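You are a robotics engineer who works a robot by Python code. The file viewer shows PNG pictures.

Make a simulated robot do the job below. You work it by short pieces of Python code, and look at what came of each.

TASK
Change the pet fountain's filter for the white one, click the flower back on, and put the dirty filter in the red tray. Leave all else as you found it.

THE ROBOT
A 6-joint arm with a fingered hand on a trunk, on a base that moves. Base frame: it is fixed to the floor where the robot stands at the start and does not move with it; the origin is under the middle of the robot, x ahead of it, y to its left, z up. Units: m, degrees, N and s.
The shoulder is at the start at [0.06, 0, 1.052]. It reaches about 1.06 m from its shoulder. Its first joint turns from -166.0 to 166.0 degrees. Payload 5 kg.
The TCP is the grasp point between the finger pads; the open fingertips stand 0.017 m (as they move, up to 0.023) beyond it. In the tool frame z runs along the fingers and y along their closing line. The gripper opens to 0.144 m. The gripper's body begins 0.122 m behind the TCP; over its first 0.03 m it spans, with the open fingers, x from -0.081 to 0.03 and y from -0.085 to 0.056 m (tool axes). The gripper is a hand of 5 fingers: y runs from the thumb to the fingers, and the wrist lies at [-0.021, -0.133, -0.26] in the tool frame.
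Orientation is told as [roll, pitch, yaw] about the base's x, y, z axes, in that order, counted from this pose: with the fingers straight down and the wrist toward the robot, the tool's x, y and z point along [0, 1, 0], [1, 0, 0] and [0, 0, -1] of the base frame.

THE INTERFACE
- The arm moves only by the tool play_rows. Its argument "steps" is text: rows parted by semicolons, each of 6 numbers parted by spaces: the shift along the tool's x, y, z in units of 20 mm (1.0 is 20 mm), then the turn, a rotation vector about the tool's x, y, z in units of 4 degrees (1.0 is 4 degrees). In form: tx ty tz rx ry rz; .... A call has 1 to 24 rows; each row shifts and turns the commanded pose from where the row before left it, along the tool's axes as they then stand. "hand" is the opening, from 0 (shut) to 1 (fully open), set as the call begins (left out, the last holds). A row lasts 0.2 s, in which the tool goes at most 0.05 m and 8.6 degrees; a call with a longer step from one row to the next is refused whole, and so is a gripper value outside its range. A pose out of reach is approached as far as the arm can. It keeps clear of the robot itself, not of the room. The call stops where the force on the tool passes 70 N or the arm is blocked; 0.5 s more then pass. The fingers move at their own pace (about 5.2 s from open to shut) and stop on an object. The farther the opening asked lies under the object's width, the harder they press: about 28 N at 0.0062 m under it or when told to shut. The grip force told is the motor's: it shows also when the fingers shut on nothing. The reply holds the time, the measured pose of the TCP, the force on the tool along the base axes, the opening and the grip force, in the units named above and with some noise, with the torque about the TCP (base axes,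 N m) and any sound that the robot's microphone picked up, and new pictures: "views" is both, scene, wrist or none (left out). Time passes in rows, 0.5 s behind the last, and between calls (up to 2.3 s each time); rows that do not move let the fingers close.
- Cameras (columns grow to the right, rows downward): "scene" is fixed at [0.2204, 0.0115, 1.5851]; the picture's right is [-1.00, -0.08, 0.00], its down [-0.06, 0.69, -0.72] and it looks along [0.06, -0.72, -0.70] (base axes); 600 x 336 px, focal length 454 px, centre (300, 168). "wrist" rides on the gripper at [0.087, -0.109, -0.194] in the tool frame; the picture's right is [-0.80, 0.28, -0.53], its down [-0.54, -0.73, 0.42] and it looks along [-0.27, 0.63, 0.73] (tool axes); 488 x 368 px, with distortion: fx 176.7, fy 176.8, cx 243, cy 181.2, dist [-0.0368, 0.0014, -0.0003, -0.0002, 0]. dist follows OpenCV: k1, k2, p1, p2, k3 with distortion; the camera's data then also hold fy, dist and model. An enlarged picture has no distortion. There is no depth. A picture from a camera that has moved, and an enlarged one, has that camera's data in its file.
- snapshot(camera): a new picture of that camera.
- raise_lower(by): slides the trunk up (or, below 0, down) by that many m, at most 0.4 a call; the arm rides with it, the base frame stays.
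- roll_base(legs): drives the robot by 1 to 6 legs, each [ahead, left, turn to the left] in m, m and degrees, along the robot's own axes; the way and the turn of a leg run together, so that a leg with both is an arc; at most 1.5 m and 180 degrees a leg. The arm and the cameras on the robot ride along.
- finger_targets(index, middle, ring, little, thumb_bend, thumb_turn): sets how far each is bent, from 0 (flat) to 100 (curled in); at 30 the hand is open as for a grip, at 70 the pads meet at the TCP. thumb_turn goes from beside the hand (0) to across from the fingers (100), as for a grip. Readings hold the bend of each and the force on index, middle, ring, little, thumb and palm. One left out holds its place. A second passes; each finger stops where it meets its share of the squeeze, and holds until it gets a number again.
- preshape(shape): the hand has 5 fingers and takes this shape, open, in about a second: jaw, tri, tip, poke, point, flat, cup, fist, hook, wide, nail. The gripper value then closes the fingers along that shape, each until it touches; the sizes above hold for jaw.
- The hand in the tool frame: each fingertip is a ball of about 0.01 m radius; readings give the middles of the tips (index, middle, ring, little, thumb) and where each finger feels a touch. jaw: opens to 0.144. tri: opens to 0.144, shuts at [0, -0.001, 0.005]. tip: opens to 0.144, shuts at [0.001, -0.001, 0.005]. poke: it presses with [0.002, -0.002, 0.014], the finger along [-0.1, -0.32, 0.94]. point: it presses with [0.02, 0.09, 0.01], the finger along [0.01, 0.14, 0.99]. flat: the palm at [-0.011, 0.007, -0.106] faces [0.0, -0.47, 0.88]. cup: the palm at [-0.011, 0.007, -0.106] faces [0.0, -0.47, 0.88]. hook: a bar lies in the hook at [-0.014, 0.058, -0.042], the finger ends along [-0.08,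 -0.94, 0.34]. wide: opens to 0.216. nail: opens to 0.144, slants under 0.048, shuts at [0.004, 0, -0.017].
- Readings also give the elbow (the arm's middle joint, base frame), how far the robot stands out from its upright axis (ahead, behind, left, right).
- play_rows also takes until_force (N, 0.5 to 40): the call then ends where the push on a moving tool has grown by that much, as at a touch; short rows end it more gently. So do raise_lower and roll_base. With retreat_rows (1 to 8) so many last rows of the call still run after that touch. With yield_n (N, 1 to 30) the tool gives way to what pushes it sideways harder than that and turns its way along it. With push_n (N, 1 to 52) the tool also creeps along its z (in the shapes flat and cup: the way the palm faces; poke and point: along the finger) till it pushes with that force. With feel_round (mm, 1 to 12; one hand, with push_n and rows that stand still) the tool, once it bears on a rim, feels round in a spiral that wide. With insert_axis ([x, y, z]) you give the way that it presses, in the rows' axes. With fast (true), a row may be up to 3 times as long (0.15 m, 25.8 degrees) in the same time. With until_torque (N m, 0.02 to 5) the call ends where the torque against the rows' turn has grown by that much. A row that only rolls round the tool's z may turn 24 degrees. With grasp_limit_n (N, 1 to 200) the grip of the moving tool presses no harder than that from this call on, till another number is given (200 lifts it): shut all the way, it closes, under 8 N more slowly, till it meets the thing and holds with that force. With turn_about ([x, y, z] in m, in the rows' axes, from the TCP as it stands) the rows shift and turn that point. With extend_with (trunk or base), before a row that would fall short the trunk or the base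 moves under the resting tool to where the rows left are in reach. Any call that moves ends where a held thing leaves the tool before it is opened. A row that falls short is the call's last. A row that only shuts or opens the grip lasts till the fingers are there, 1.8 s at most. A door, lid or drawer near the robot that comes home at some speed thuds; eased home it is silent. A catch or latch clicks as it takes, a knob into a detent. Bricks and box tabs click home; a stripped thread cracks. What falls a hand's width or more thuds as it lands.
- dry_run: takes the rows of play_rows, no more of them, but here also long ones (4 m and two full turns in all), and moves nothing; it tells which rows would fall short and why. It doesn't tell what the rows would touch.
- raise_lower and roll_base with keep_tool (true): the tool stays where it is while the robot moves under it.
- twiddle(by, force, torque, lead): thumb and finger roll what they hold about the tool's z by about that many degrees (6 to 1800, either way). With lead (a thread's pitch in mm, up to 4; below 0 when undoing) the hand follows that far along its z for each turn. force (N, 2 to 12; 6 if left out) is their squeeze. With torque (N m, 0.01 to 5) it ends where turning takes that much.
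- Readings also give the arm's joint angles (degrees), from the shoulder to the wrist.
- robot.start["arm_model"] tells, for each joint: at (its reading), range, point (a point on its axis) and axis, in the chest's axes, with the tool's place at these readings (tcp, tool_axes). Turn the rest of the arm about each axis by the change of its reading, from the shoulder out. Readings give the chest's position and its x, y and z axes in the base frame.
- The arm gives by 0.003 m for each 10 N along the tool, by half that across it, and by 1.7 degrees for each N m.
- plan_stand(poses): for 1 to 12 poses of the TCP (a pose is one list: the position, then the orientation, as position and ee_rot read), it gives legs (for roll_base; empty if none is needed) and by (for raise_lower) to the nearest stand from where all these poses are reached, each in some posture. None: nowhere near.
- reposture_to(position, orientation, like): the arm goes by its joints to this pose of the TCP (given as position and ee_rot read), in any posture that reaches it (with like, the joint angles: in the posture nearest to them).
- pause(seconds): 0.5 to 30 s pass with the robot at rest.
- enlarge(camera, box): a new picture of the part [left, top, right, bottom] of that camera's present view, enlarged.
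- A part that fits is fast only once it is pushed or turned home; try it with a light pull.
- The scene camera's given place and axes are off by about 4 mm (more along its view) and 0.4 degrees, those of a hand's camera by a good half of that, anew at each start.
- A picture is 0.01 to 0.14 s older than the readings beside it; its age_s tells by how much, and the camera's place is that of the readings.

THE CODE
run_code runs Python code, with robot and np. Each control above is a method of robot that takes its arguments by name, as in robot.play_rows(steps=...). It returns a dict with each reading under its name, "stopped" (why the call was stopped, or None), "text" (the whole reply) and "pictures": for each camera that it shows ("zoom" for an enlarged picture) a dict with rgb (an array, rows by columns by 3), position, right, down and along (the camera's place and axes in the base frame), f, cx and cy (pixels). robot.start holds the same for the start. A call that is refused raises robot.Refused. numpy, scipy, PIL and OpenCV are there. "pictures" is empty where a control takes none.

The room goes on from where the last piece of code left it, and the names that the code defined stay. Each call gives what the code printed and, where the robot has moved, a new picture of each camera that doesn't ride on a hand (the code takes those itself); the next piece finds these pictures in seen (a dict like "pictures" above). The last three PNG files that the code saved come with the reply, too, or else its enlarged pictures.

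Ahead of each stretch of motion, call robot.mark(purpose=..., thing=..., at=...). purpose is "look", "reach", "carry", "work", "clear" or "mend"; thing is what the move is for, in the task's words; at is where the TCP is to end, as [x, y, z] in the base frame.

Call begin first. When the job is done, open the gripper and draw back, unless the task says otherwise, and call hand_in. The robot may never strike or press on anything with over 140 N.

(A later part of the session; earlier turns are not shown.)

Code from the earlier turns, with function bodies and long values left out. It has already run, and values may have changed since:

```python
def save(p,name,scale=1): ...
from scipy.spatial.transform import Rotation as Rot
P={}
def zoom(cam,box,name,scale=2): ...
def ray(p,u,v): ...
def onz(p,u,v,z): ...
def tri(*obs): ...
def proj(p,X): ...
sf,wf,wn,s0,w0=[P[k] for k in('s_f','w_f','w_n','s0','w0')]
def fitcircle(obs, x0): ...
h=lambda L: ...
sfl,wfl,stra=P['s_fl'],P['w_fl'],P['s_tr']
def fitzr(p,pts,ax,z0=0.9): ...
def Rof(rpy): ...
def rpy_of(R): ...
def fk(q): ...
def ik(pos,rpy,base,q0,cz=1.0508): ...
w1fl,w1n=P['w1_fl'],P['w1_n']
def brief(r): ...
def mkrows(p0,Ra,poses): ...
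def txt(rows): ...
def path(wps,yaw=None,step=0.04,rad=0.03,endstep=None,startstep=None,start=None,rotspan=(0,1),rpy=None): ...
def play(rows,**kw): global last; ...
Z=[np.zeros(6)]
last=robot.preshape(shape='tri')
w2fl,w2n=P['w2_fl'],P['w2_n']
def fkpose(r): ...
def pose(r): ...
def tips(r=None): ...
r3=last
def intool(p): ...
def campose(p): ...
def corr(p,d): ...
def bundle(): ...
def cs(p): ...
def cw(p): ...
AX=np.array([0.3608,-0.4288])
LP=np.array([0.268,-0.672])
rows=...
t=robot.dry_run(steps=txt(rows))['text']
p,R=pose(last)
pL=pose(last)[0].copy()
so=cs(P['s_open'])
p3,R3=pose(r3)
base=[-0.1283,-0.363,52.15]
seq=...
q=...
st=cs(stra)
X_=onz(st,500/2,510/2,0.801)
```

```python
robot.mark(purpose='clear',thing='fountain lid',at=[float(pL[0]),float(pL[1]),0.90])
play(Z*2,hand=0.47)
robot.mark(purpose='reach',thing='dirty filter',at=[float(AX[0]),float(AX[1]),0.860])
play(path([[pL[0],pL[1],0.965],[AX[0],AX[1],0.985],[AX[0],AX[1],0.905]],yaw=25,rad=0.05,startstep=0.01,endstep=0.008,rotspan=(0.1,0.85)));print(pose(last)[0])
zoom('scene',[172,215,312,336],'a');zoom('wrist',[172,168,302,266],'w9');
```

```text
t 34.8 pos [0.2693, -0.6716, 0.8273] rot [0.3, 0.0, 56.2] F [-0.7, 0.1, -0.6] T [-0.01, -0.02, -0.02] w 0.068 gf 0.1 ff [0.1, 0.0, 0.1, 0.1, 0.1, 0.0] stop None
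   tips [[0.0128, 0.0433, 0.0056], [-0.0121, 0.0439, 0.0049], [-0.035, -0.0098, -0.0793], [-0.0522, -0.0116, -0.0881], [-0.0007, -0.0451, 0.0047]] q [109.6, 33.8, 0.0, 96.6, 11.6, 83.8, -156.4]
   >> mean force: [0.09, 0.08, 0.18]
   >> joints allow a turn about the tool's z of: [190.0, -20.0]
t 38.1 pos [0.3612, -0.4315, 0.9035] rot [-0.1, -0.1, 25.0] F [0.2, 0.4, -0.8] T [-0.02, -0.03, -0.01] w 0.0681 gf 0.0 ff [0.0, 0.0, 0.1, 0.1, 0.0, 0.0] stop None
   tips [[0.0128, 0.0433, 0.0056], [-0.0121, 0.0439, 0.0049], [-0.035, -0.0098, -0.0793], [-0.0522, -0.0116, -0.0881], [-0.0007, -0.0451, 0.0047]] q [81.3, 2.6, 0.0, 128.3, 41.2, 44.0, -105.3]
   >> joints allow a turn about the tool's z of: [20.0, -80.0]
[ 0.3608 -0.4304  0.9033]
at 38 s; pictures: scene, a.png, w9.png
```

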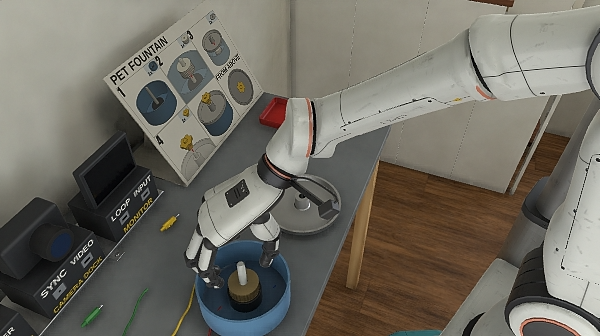

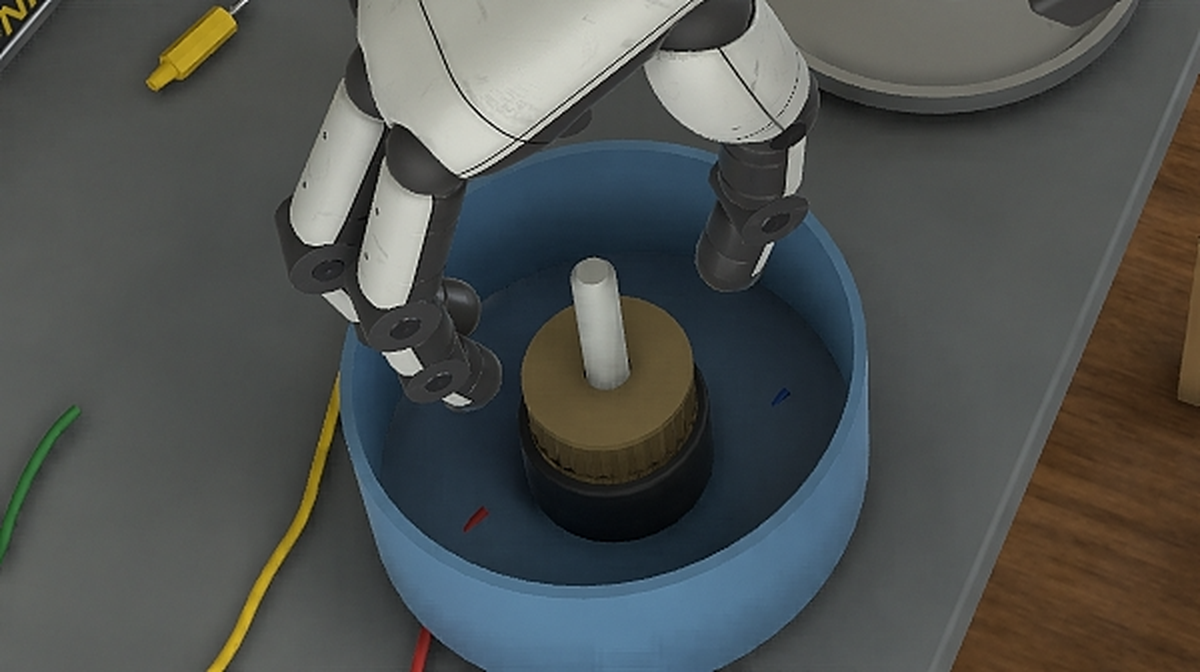

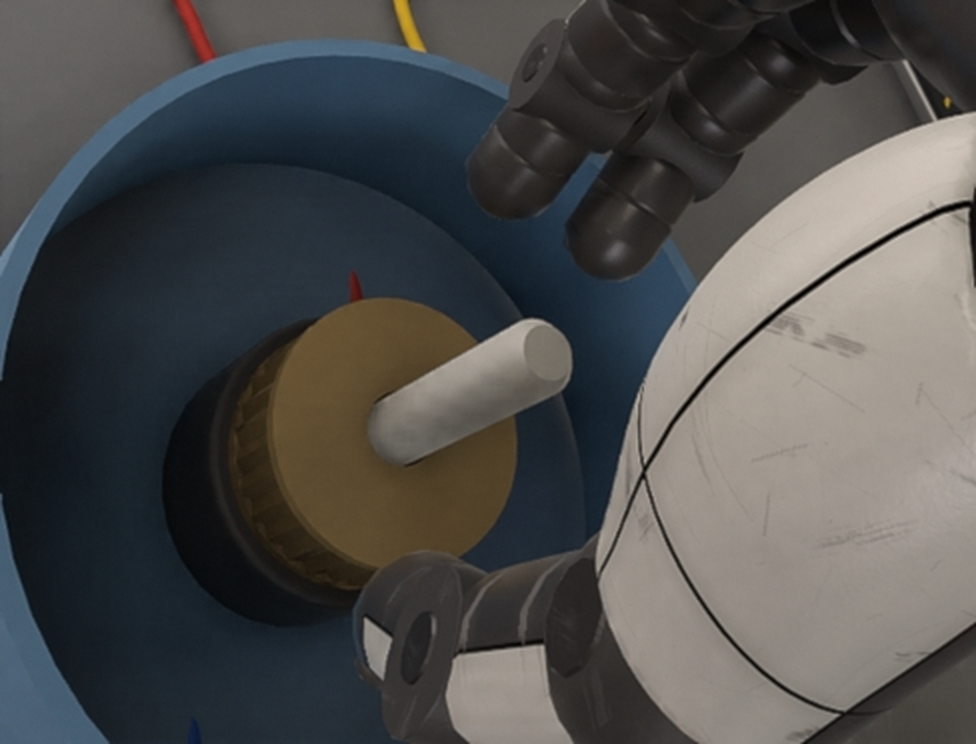

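```python
print(tri((cw(P['w9']),548/2,352/2),(cs(P['a']),593/2,271/2)))
p,R=pose(last);tg=np.r_[AX,0.860]
play(mkrows(p,R,[(p+(tg-p)*np.array([min(1,k/4),min(1,k/4),k/9]),Rof([0,0,25])) for k in range(1,10)]),until_force=4);print(pose(last)[0])
if not last['stopped']:
    play(Z*4,hand=0.0,grasp_limit_n=15);print(pose(last)[0],tips());rdf=last
zoom('scene',[172,215,312,336],'s10');zoom('wrist',[172,168,302,266],'w10');
```

```text
(array([ 0.3609, -0.4297,  0.9184]), [np.float64(0.000516028636518206), np.float64(0.0005160286365183854)])
t 40.4 pos [0.3617, -0.4278, 0.8591] rot [-0.1, -0.1, 25.0] F [0.1, 0.8, -0.2] T [-0.01, -0.01, -0.02] w 0.0681 gf 0.0 ff [0.1, 0.0, 0.0, 0.0, 0.0, 0.0] stop None
   tips [[0.0128, 0.0433, 0.0056], [-0.0121, 0.0439, 0.0049], [-0.035, -0.0098, -0.0793], [-0.0522, -0.0116, -0.0881], [-0.0007, -0.0451, 0.0047]] q [81.0, 7.4, 0.0, 130.3, 50.4, 39.3, -113.5]
   >> joints allow a turn about the tool's z of: [30.0, -80.0]
[ 0.361  -0.4275  0.8591]
t 42.9 pos [0.3619, -0.4277, 0.8594] rot [-0.1, -0.1, 25.0] F [-0.3, 0.1, -0.7] T [0.01, -0.01, 0.04] w 0.0457 gf 15.1 ff [6.9, 7.7, 0.1, 0.1, 14.3, 0.0] stop None
   tips [[0.0128, 0.0304, 0.0056], [-0.0126, 0.0306, 0.0045], [-0.0369, -0.0079, -0.0921], [-0.0525, -0.0079, -0.1], [0.0001, -0.0381, 0.0041]] q [81.0, 7.4, 0.0, 130.3, 50.5, 39.3, -113.6]
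   >> mean force: [0.17, -0.02, -0.07]
   >> touch: [[0.0114, 0.0223, 0.0054], [-0.0112, 0.0231, 0.0048], -, -, [-0.0019, -0.0301, 0.0043]]
   >> joints allow a turn about the tool's z of: [30.0, -80.0]
[ 0.3613 -0.4275  0.8593] [[ 0.3834 -0.403   0.8537]
 [ 0.3943 -0.426   0.8549]
 [ 0.3267 -0.4435  0.8552]]
at 43 s; pictures: scene, s10.png, w10.png
```

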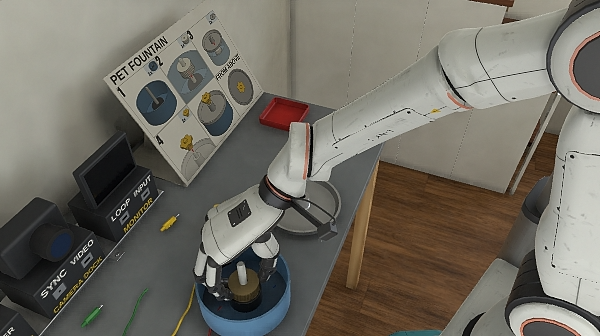

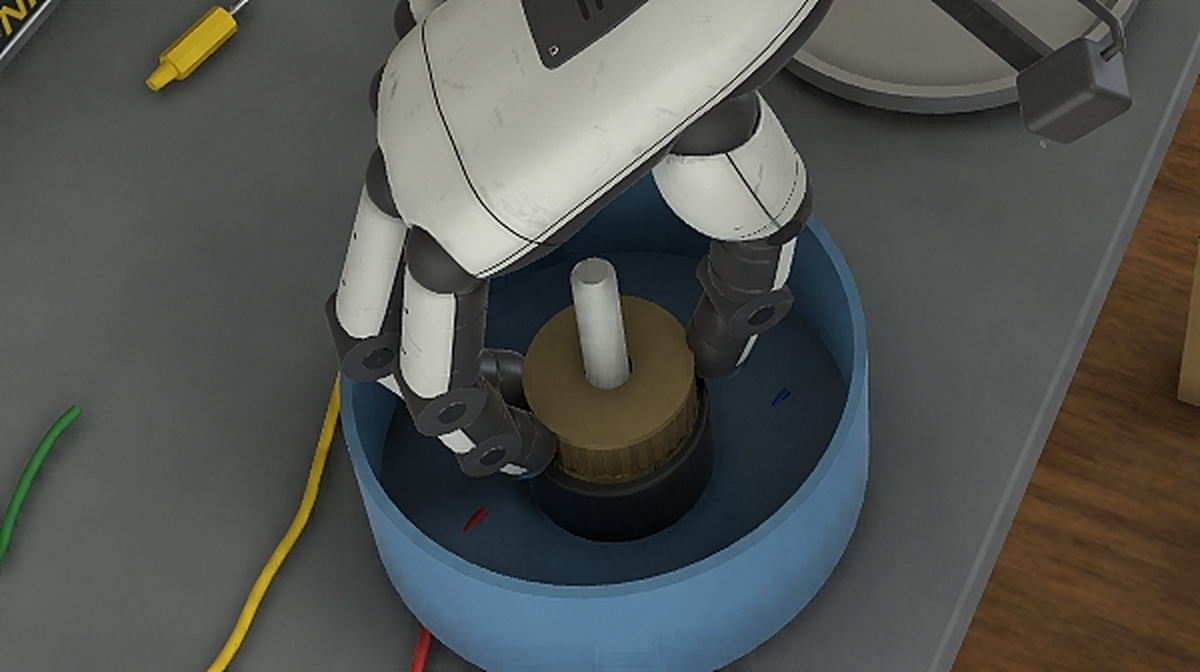

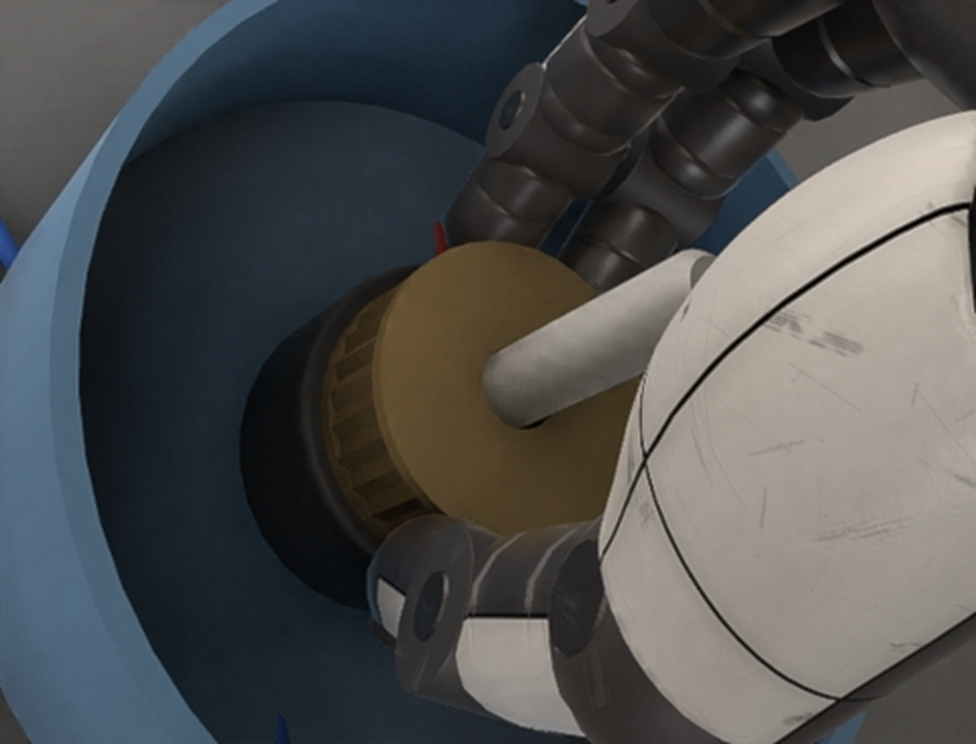

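```python
pd_,Rd=pose(last)
TP=np.array([0.345,-0.994])
robot.mark(purpose='carry',thing='dirty filter',at=[0.345,-0.994,0.824])
play(mkrows(pd_,Rof([0,0,25]),[(pd_+[0,0,0.005*k],Rof([0,0,25])) for k in range(1,19)]),until_force=6);print(pose(last)[0])
zoom('scene',[172,215,312,336],'s11');zoom('wrist',[172,168,302,266],'w11');r11=last
```

```text
t 46.8 pos [0.3627, -0.428, 0.9507] rot [-0.1, -0.2, 25.0] F [-0.3, 0.2, -0.9] T [0.04, -0.04, 0.01] w 0.0457 gf 14.7 ff [6.8, 7.7, 0.0, 0.1, 14.1, 0.0] stop None
   tips [[0.0128, 0.0304, 0.0056], [-0.0126, 0.0306, 0.0045], [-0.0362, -0.0065, -0.0931], [-0.0528, -0.0071, -0.0998], [0.0001, -0.0381, 0.0041]] q [80.9, -1.9, 0.0, 125.7, 33.4, 49.1, -98.1]
   >> touch: [[0.0116, 0.023, 0.0062], [-0.0107, 0.0231, 0.0052], -, -, [-0.0021, -0.0301, 0.0042]]
   >> joints allow a turn about the tool's z of: [20.0, -80.0]
[ 0.3621 -0.4274  0.9503]
at 47 s; pictures: scene, s11.png, w11.png
```

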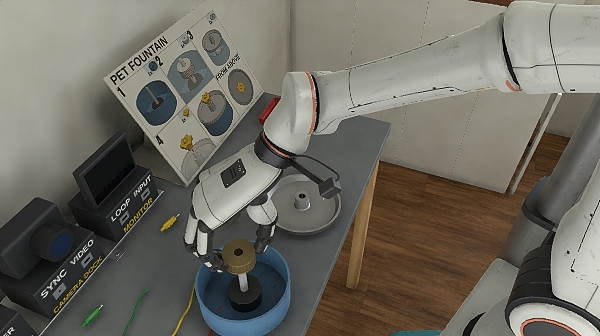

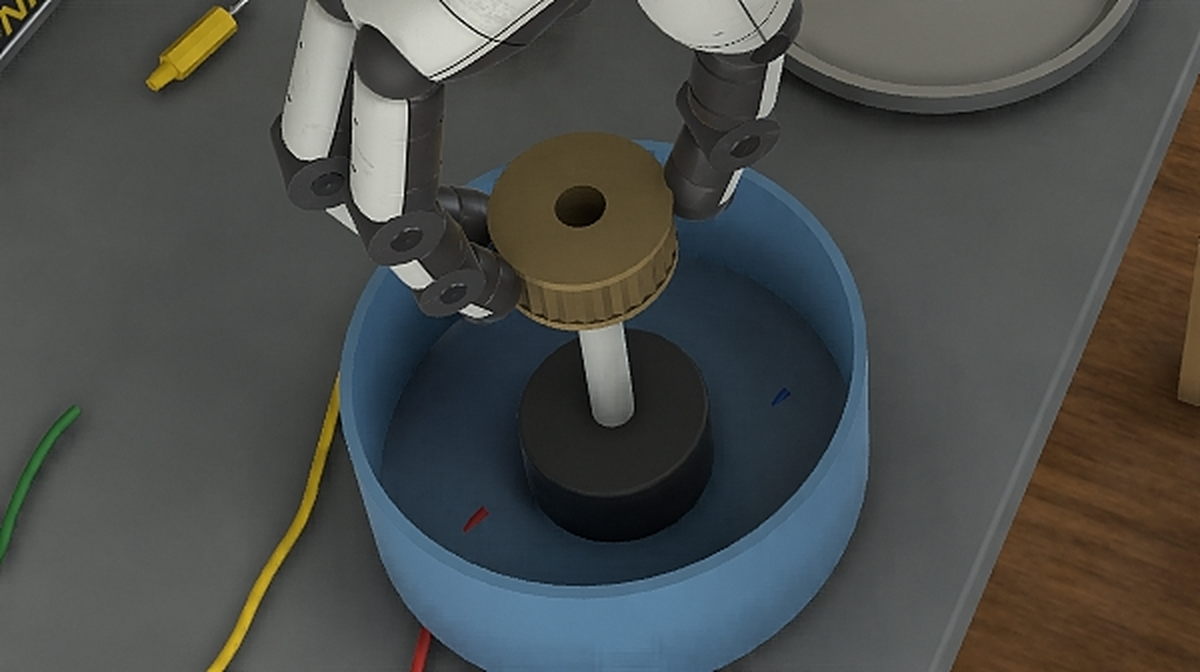

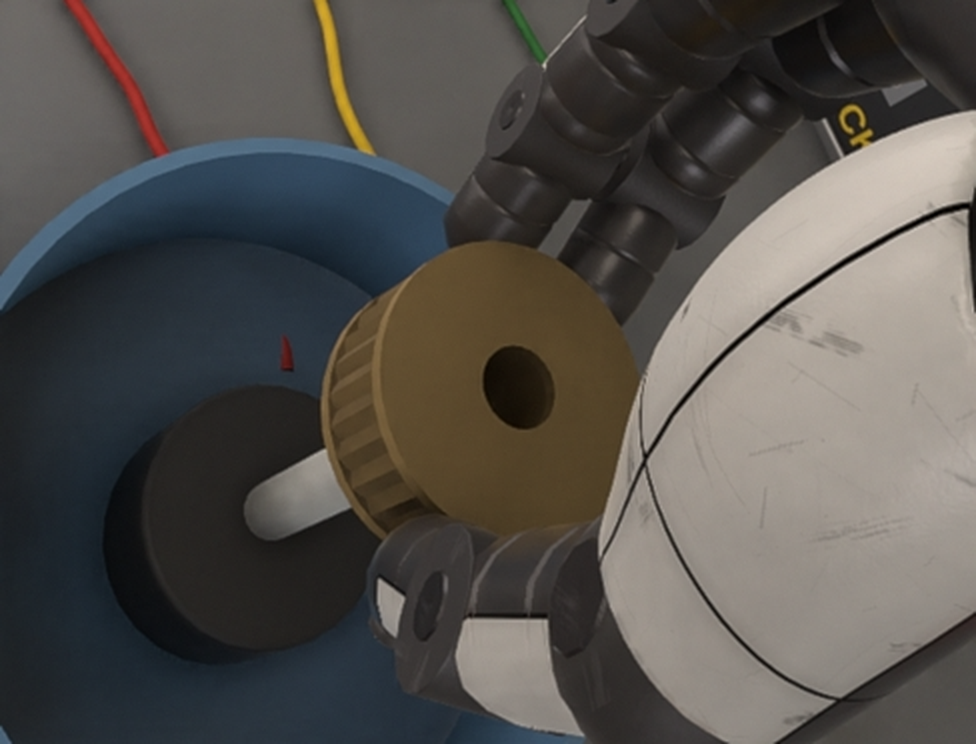

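```python
p,_=pose(last)
TT=TP-0.003*np.array([np.cos(np.radians(-62)),np.sin(np.radians(-62))])
rows=path([[p[0],p[1],0.972],[0.335,-0.72,0.96],[TT[0],TT[1],0.92],[TT[0],TT[1],0.853]],yaw=-62,rad=0.05,startstep=0.012,endstep=0.008,step=0.045,rotspan=(0.04,0.9))
t=robot.dry_run(steps=txt(rows))['text'];print(len(rows),t)
assert 'every row' in t
play(rows);print(pose(last)[0])
zoom('scene',[225,66,345,146],'a');zoom('wrist',[162,158,312,271],'w12');zoom('scene',[192,240,292,296],'s_stem2');
```

```text
17 every row is in reach
fingertips at the last pose, as now bent (base frame): [[0.367, -1.012, 0.847], [0.345, -1.025, 0.848], [0.306, -1.002, 0.946], [0.291, -1.01, 0.953], [0.323, -0.958, 0.849]]
t 50.6 pos [0.3403, -0.9931, 0.8519] rot [0.0, 0.3, -62.0] F [-0.2, 0.0, 0.7] T [0.02, 0.01, 0.02] w 0.0454 gf 15.1 ff [7.0, 6.8, 0.0, 0.1, 14.0, 0.0] stop None
   tips [[0.0128, 0.0304, 0.0056], [-0.0132, 0.0318, 0.0052], [-0.0344, -0.0052, -0.0925], [-0.0517, -0.0065, -0.0994], [0.0014, -0.0375, 0.0034]] q [110.4, 47.0, 0.0, 69.8, -12.8, 30.7, -0.5]
   >> touch: [[0.0114, 0.0218, 0.0057], [-0.0107, 0.0232, 0.0042], -, -, [-0.0008, -0.0291, 0.004]]
   >> joints allow a turn about the tool's z of: [70.0, 0.0]
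[ 0.3404 -0.9931  0.8528]
at 51 s; pictures: scene, a.png, w12.png, s_stem2.png
```

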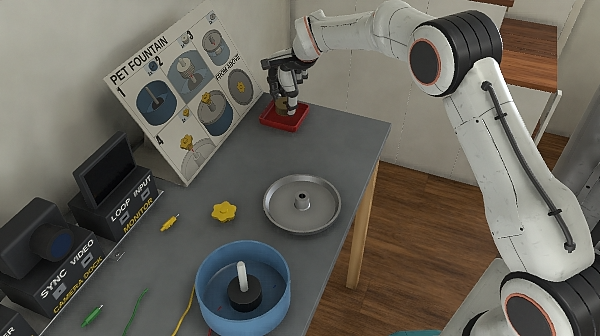

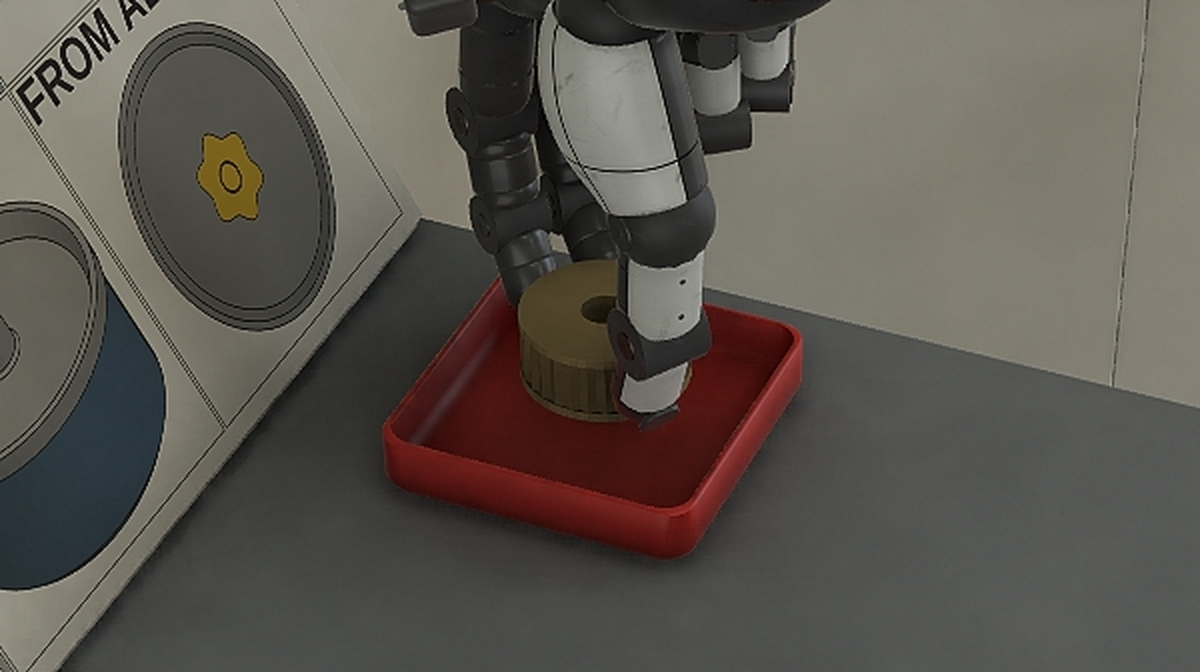

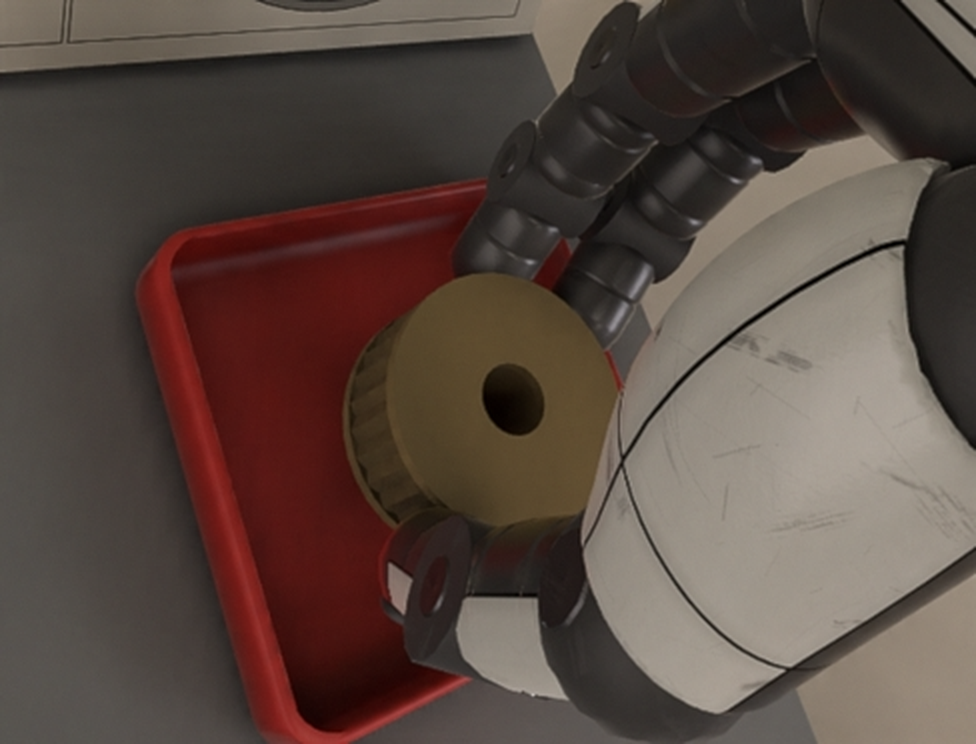

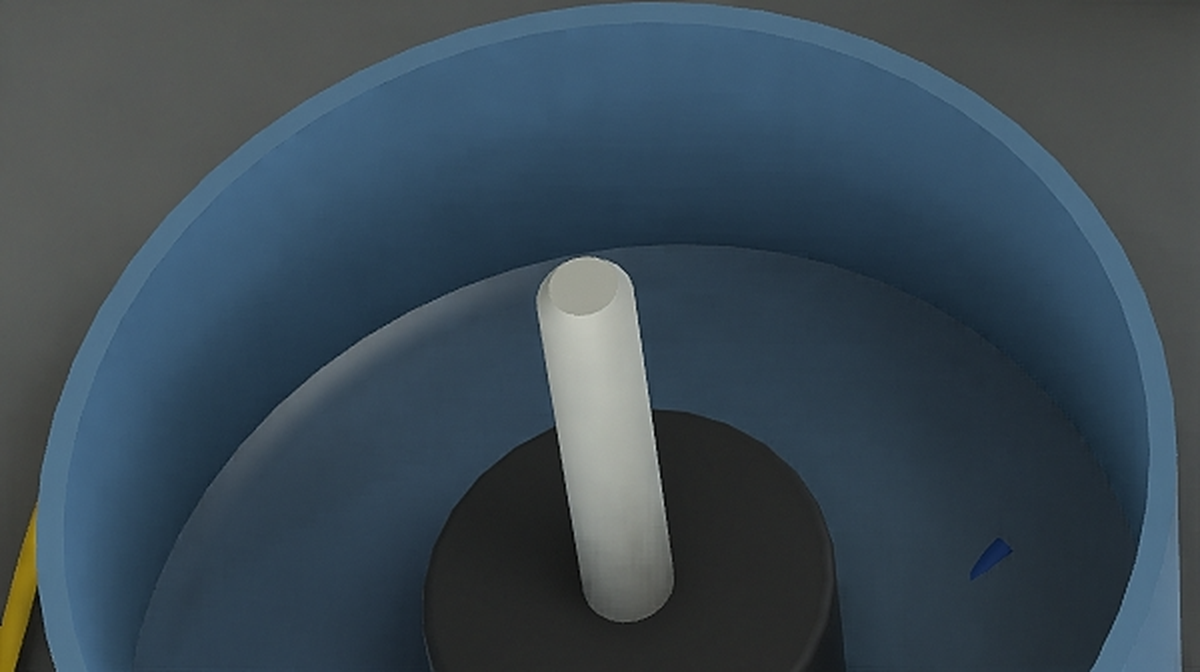

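```python
w12=cw(P['w12'])
print(onz(w12,152/2,235/2,0.822),onz(w12,292/2,755/2,0.822),onz(w12,485/2,179/2,0.822))
p,R=pose(last);tg=np.array([0.3425,-0.990,0.814])
play(mkrows(p,R,[(p+(tg-p)*np.array([min(1,k/3),min(1,k/3),k/11]),R) for k in range(1,12)]),until_force=2.5);print(pose(last)[0])
zoom('scene',[225,66,345,146],'a');zoom('wrist',[162,158,312,271],'b');zoom('scene',[252,174,352,230],'s_lp');
```

```text
[ 0.412  -0.9611  0.822 ] [ 0.3107 -0.9266  0.822 ] [ 0.3844 -1.0467  0.822 ]
t 53.0 pos [0.3432, -0.9873, 0.827] rot [0.0, 0.3, -62.0] F [-0.6, -0.1, 0.4] T [0.0, 0.02, 0.01] w 0.0451 gf 14.9 ff [6.5, 7.1, 0.1, 0.1, 13.9, 0.1] stop stopped in row 9: the force on the tool changed by as much as was asked; the commanded pose now lies on the row's line, as far along as the tool got
   tips [[0.0128, 0.0304, 0.0056], [-0.0132, 0.0318, 0.0052], [-0.0344, -0.0052, -0.0925], [-0.0517, -0.0065, -0.0994], [-0.0001, -0.0378, 0.004]] q [110.0, 48.4, 0.0, 71.3, -13.2, 27.4, 2.1]
   >> touch: [[0.0097, 0.0231, 0.0061], [-0.0111, 0.0231, 0.005], -, -, [-0.0023, -0.0295, 0.0037]]
   >> joints allow a turn about the tool's z of: [0.0, 0.0]
   >> stopped in row 9: the force on the tool changed by as much as was asked; the commanded pose now lies on the row's line, as far along as the tool got
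[ 0.343  -0.9876  0.8272]
at 53 s; pictures: scene, a.png, b.png, s_lp.png
```

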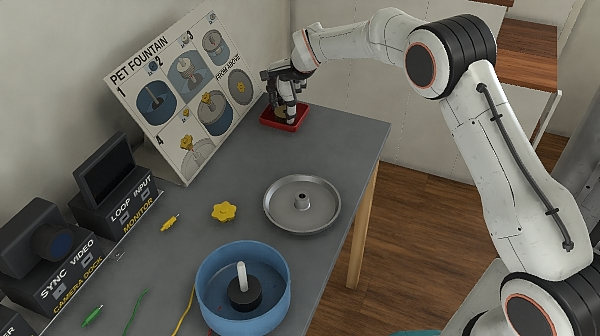

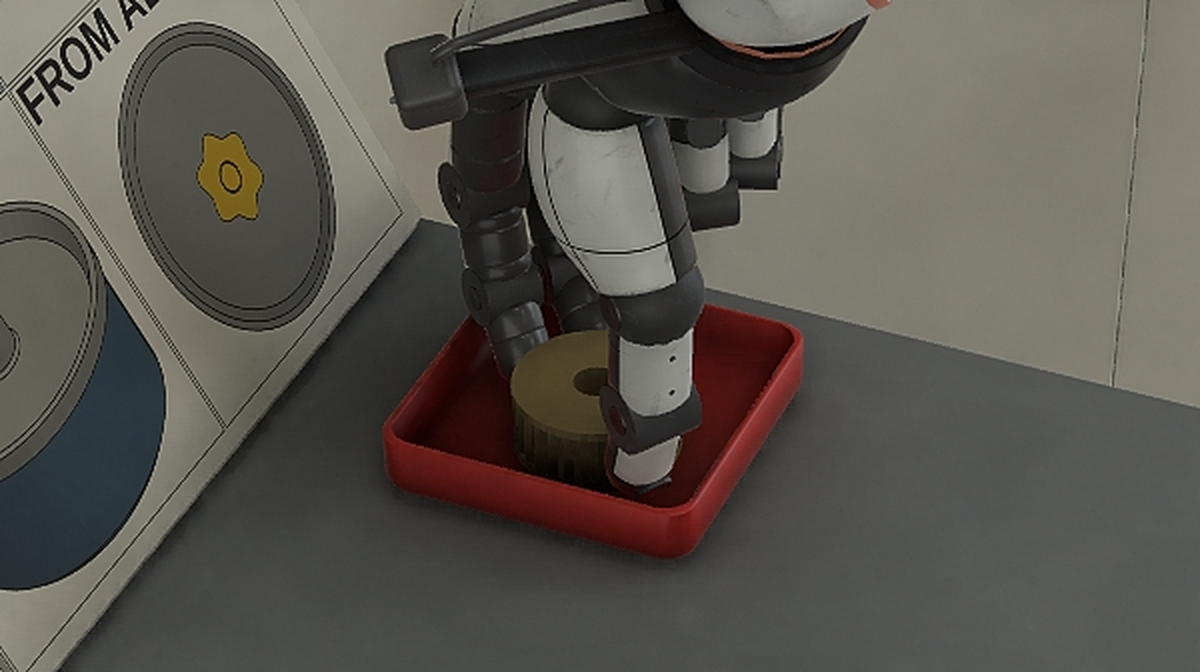

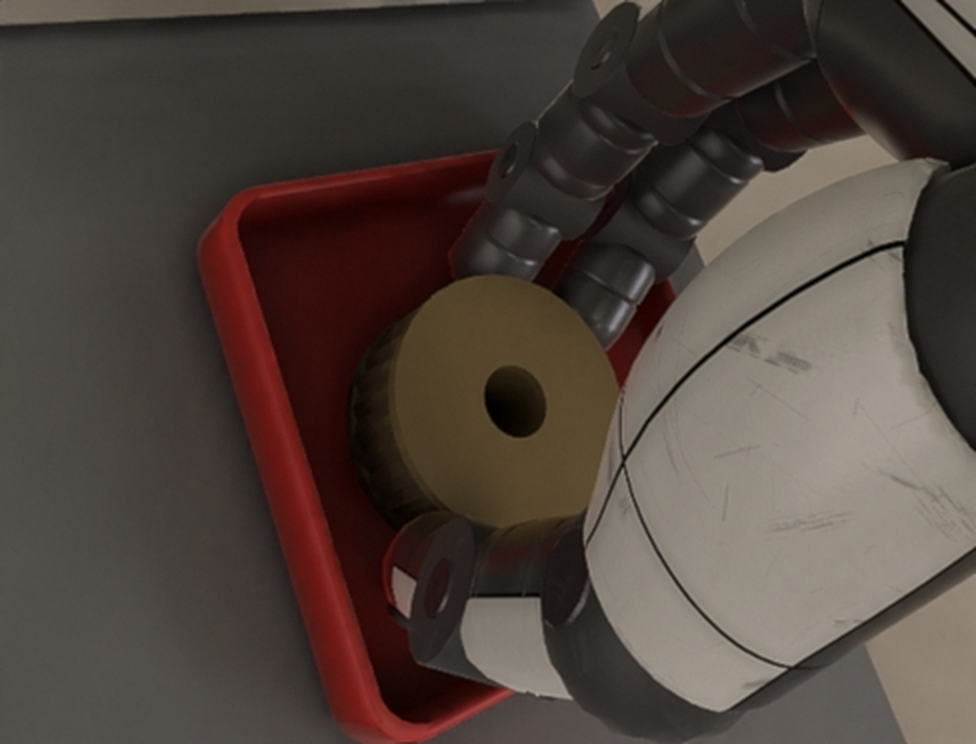

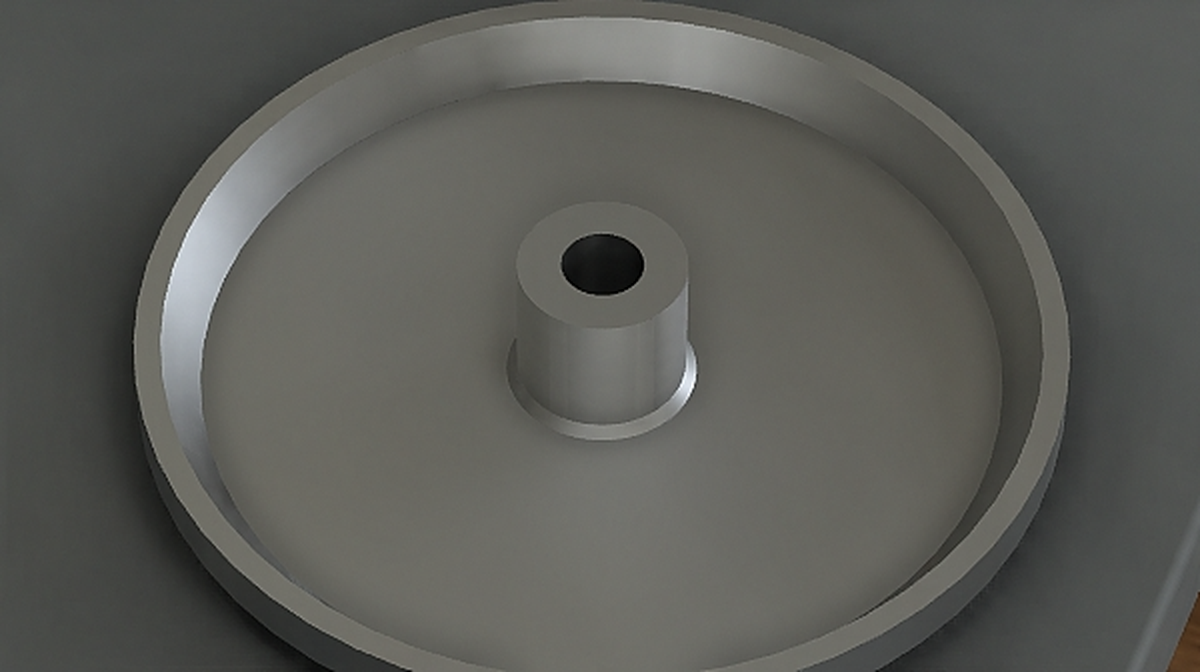

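```python
NP=np.array([0.505,-0.076])
p,R=pose(last)
robot.mark(purpose='clear',thing='dirty filter',at=[float(p[0]),float(p[1]),0.885])
play(Z*4+mkrows(p,R,[(p+[0,0,dz],R) for dz in (0.006,0.018,0.036,0.058)]),hand=0.46)
rows=path([[0.335,-0.88,0.95],[0.38,-0.43,0.99],[NP[0],NP[1],0.925],[NP[0],NP[1],0.868]],yaw=56,rad=0.08,startstep=0.025,endstep=0.012,step=0.049,rotspan=(0.0,0.85))
t=robot.dry_run(steps=txt(rows))['text'];print(len(rows),t)
def trace(rows):
    p,R=pose(last);q=np.array(last['joint angles'])
    for r in rows:
        p=p+R@r[:3]*.02;R=R@Rot.from_rotvec(r[3:]*4,degrees=True).as_matrix()
        q,e,_=ik(p,rpy_of(R),base,q);print(p.round(3),rpy_of(R).round(0),q.round(0),round(e,4))
trace(rows)
zoom('scene',[225,66,345,146],'a');
```

```text
t 55.9 pos [0.3432, -0.9911, 0.8824] rot [0.0, 0.2, -62.0] F [1.6, -0.6, 0.0] T [-0.03, 0.01, 0.01] w 0.0662 gf 0.0 ff [0.0, 0.0, 0.1, 0.0, 0.0, 0.0] stop None
   tips [[0.0138, 0.0431, 0.0059], [-0.0132, 0.043, 0.0055], [-0.0355, -0.0101, -0.0786], [-0.0523, -0.0115, -0.0867], [0.0004, -0.0445, 0.005]] q [110.1, 44.7, 0.0, 69.2, -13.7, 34.0, -1.2]
   >> joints allow a turn about the tool's z of: [70.0, -60.0]
23 every row is in reach
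fingertips at the last pose, as now bent (base frame): [[0.522, -0.031, 0.861], [0.543, -0.046, 0.861], [0.532, -0.102, 0.946], [0.544, -0.113, 0.954], [0.483, -0.112, 0.862]]
[ 0.341 -0.965  0.899] [ -0.   0. -58.] [110.  40.   0.  74.  -8.  33.  -9.] 0.0
[ 0.339 -0.929  0.92 ] [ -0.   0. -52.] [110.  34.   0.  81.  -1.  33. -19.] 0.0
[ 0.338 -0.886  0.939] [ -0.   0. -46.] [109.  28.   0.  88.   6.  33. -30.] 0.0
[ 0.34  -0.84   0.952] [ -0.   0. -39.] [108.  23.   0.  94.  12.  34. -40.] 0.0
[ 0.344 -0.794  0.958] [  0.   0. -32.] [106.  18.   0. 100.  17.  35. -49.] 0.0
[ 0.348 -0.747  0.962] [  0.   0. -26.] [104.  14.   0. 105.  21.  36. -57.] 0.0
[ 0.353 -0.7    0.966] [  0.   0. -19.] [101.  10.   0. 109.  24.  38. -64.] 0.0
[ 0.358 -0.653  0.97 ] [  0.   0. -13.] [ 98.   7.   0. 113.  26.  40. -69.] 0.0
[ 0.362 -0.606  0.974] [ 0.  0. -6.] [ 95.   4.   0. 116.  27.  42. -74.] 0.0
[ 0.367 -0.559  0.978] [0. 0. 0.] [ 91.   1.   0. 118.  28.  44. -78.] 0.0
[ 0.372 -0.513  0.983] [0. 0. 7.] [ 87.  -1.   0. 120.  28.  46. -80.] 0.0
[ 0.378 -0.466  0.985] [ 0.  0. 13.] [ 83.  -3.   0. 121.  28.  47. -82.] 0.0
[ 0.387 -0.42   0.984] [ 0.  0. 20.] [ 77.  -3.   0. 122.  28.  48. -84.] 0.0
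[ 0.4   -0.374  0.979] [ 0.  0. 26.] [ 72.  -2.   0. 121.  29.  48. -86.] 0.0
[ 0.415 -0.33   0.972] [ 0.  0. 33.] [ 67.   1.   0. 119.  30.  48. -88.] 0.0
[ 0.431 -0.286  0.964] [ 0.  0. 39.] [ 62.   5.   0. 116.  31.  48. -90.] 0.0
[ 0.446 -0.242  0.956] [ 0.  0. 46.] [ 57.   9.   0. 113.  31.  49. -93.] 0.0
[ 0.462 -0.198  0.947] [ 0.  0. 53.] [ 53.  13.   0. 108.  31.  51. -95.] 0.0
[ 0.477 -0.154  0.939] [ 0.  0. 56.] [ 48.  17.   0. 104.  31.  50. -94.] 0.0
[ 0.492 -0.112  0.929] [ 0.  0. 56.] [ 44.  21.   0. 100.  31.  47. -89.] 0.0
[ 0.503 -0.081  0.91 ] [ 0.  0. 56.] [ 40.  24.   0.  98.  32.  44. -86.] 0.0
[ 0.505 -0.076  0.884] [ 0.  0. 56.] [ 40.  27.   0.  98.  36.  41. -88.] 0.0
[ 0.505 -0.076  0.868] [ 0.  0. 56.] [ 40.  28.   0.  99.  38.  40. -90.] 0.0
at 56 s; pictures: scene, a.png
```

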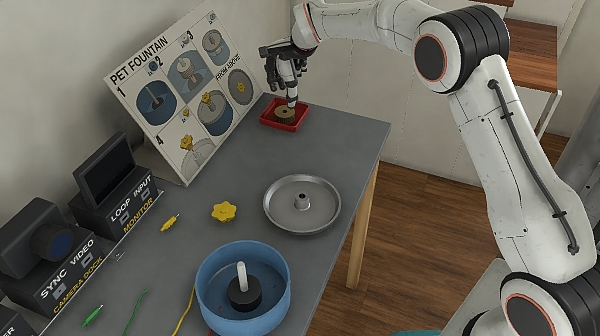

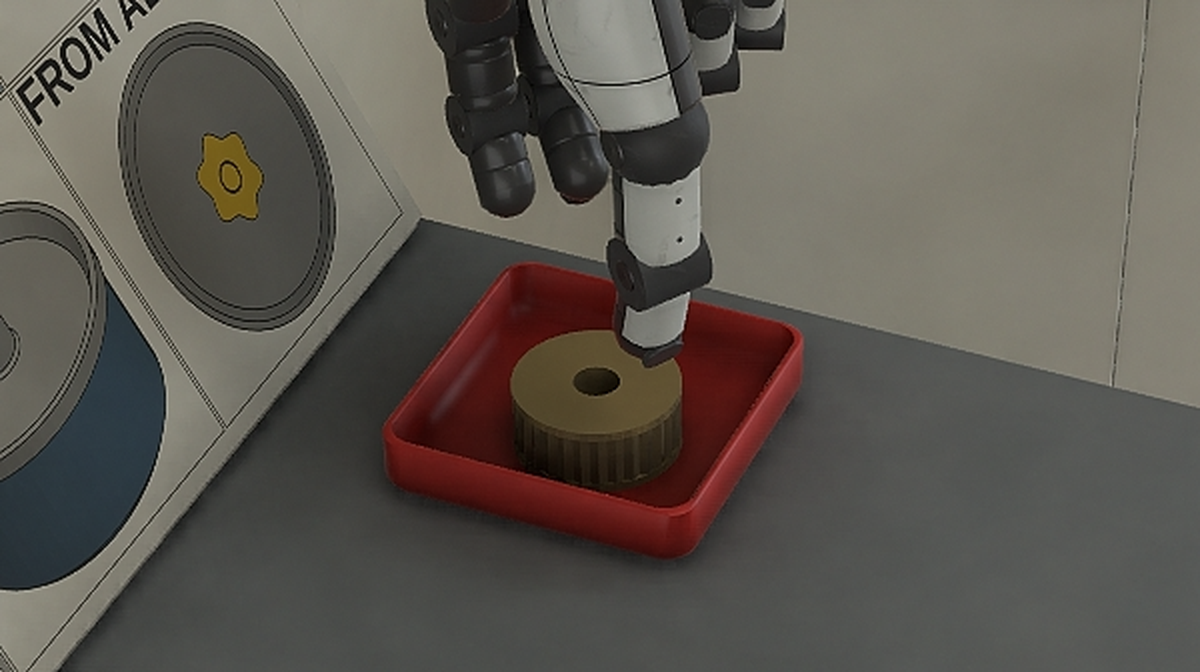

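```python
robot.mark(purpose='reach',thing='white filter',at=[0.505,-0.076,0.822])
play(rows,hand=0.51);print(pose(last)[0])
zoom('wrist',[172,168,302,266],'w13');
p=robot.snapshot(camera='wrist')['pictures']['wrist'];save(p,'b.png',2)
```

```text
t 61.4 pos [0.5106, -0.0725, 0.8675] rot [0.0, 0.2, 56.1] F [0.1, -0.1, -0.4] T [0.01, 0.0, -0.04] w 0.072 gf 0.0 ff [0.1, 0.0, 0.0, 0.1, 0.0, 0.0] stop None
   tips [[0.0127, 0.0466, 0.0051], [-0.012, 0.0483, 0.0058], [-0.0355, -0.0101, -0.0786], [-0.0523, -0.0115, -0.0867], [-0.0005, -0.0473, 0.0047]] q [39.6, 28.9, 0.0, 97.8, 37.0, 39.5, -89.3]
   >> joints allow a turn about the tool's z of: [20.0, -80.0]
[ 0.51   -0.0723  0.8672]
at 61 s; pictures: scene, w13.png, b.png
```

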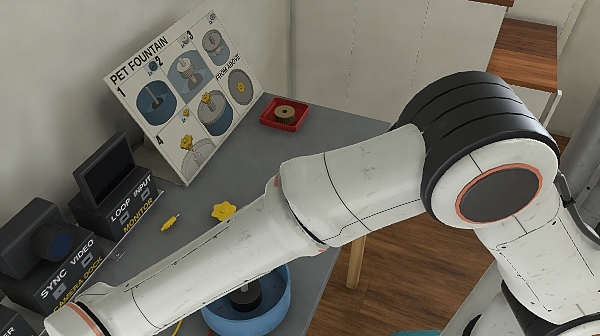

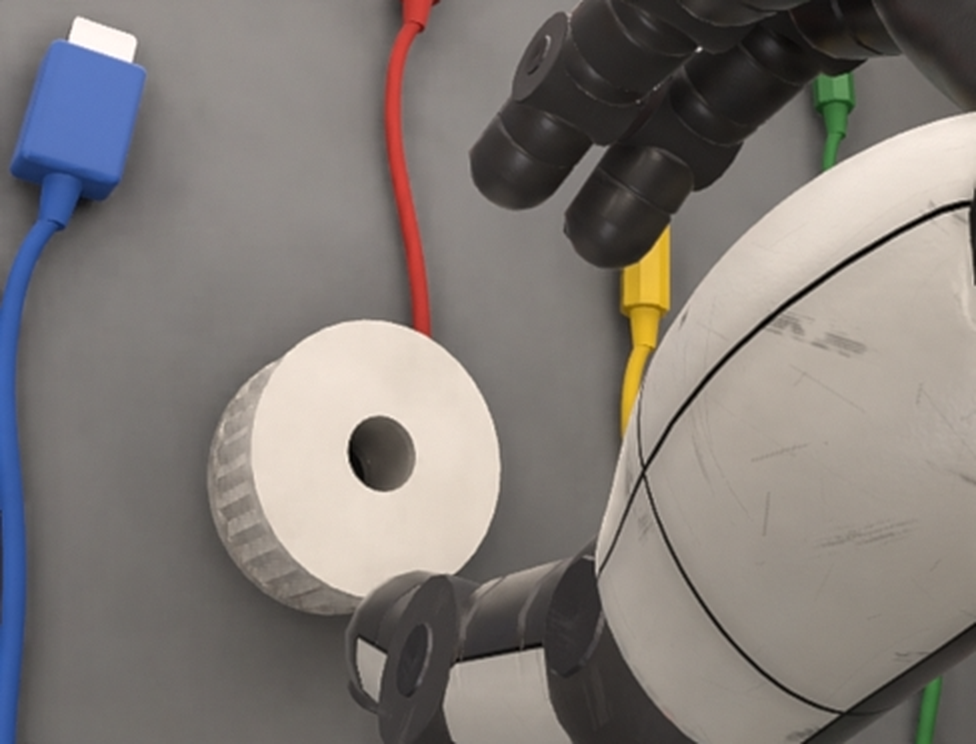

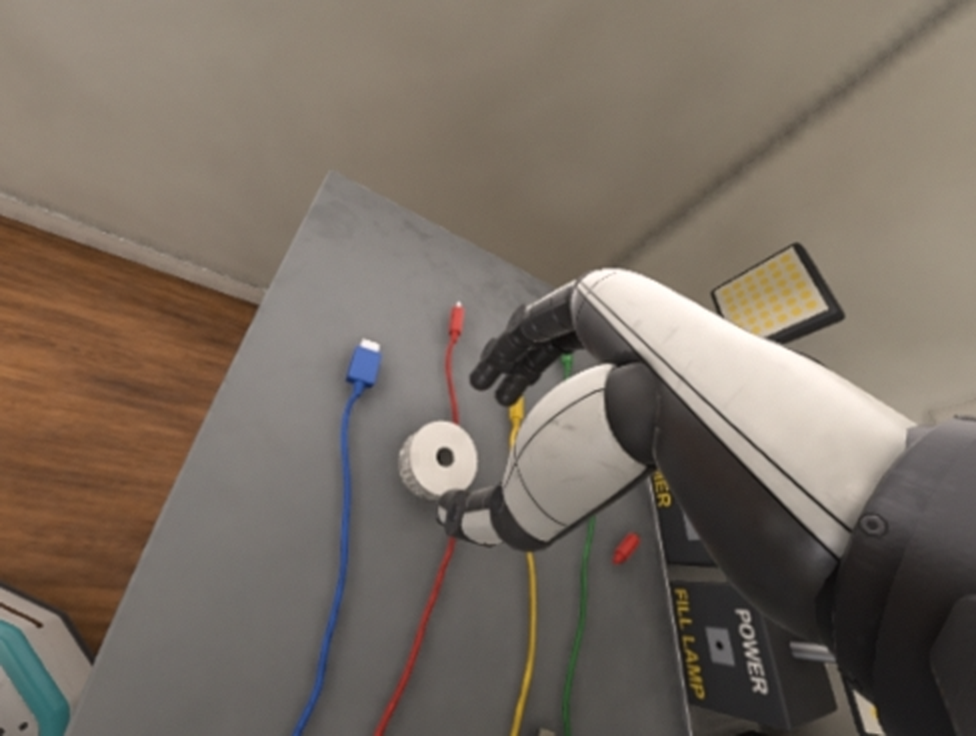

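```python
w13=cw(P['w13'])
Xn,e=tri((w13,382/2,453/2),(cw(w2n),507/2,352/2),(cw(w1n),499/2,354/2),(cw(wn),482/2,239/2));print(Xn,e,onz(w13,382/2,453/2,0.8245),campose(P['w13'])[0])
NP=onz(w13,382/2,453/2,0.8245)[:2]-(campose(P['w13'])[0]-pose(last)[0])[:2]*0.5
tg=np.r_[NP+0.001*np.array([.56,.83]),0.822];print(tg)
assert np.linalg.norm(NP-[0.505,-0.076])<0.005
play(path([[tg[0],tg[1],0.848],tg],yaw=56,step=0.014,endstep=0.005,rad=0.01));print(pose(last)[0])
zoom('wrist',[172,168,302,266],'a');
if abs(pose(last)[0][2]-0.8215)<0.002:
    play(Z*4,hand=0.0,grasp_limit_n=18);print(pose(last)[0],tips());rnf=last
    zoom('wrist',[172,168,302,266],'w14');
```

```text
[ 0.505  -0.0753  0.824 ] [np.float64(0.0002437161478418754), np.float64(0.0004337661346957753), np.float64(0.001207831942916143), np.float64(0.0009487161544802259)] [ 0.5045 -0.0753  0.8245] [ 0.5108 -0.0722  0.8673]
[ 0.5046 -0.0746  0.822 ]
t 62.7 pos [0.504, -0.0752, 0.8222] rot [0.3, 0.0, 55.5] F [-0.6, 0.9, 0.8] T [0.05, 0.0, -0.02] w 0.072 gf 0.1 ff [0.0, 0.0, 0.1, 0.1, 0.1, 0.1] stop None
   tips [[0.0127, 0.0466, 0.0051], [-0.012, 0.0483, 0.0058], [-0.0355, -0.0101, -0.0786], [-0.0523, -0.0115, -0.0867], [-0.0005, -0.0473, 0.0047]] q [39.9, 32.1, 0.0, 100.4, 45.7, 35.5, -96.6]
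   >> joints allow a turn about the tool's z of: [20.0, -80.0]
[ 0.5032 -0.0751  0.8217]
t 65.1 pos [0.504, -0.0751, 0.8224] rot [0.3, 0.0, 55.5] F [-0.4, 0.2, 0.2] T [-0.01, -0.01, 0.01] w 0.0456 gf 18.2 ff [8.0, 7.6, 0.1, 0.0, 17.0, 0.1] stop None
   tips [[0.0131, 0.0301, 0.0058], [-0.0131, 0.0328, 0.0051], [-0.0363, -0.0078, -0.0927], [-0.052, -0.0079, -0.0998], [0.0, -0.0356, 0.0046]] q [39.9, 32.0, 0.0, 100.4, 45.7, 35.5, -96.6]
   >> mean force: [-0.1, 0.15, 0.02]
   >> touch: [[0.0104, 0.0255, 0.0049], [-0.0088, 0.0256, 0.0058], -, -, [0.0003, -0.0277, 0.0036]]
   >> joints allow a turn about the tool's z of: [20.0, -80.0]
[ 0.5034 -0.075   0.8223] [[ 0.5096 -0.0428  0.8166]
 [ 0.5327 -0.0554  0.8172]
 [ 0.4832 -0.1044  0.8177]]
at 65 s; pictures: scene, a.png, w14.png
```

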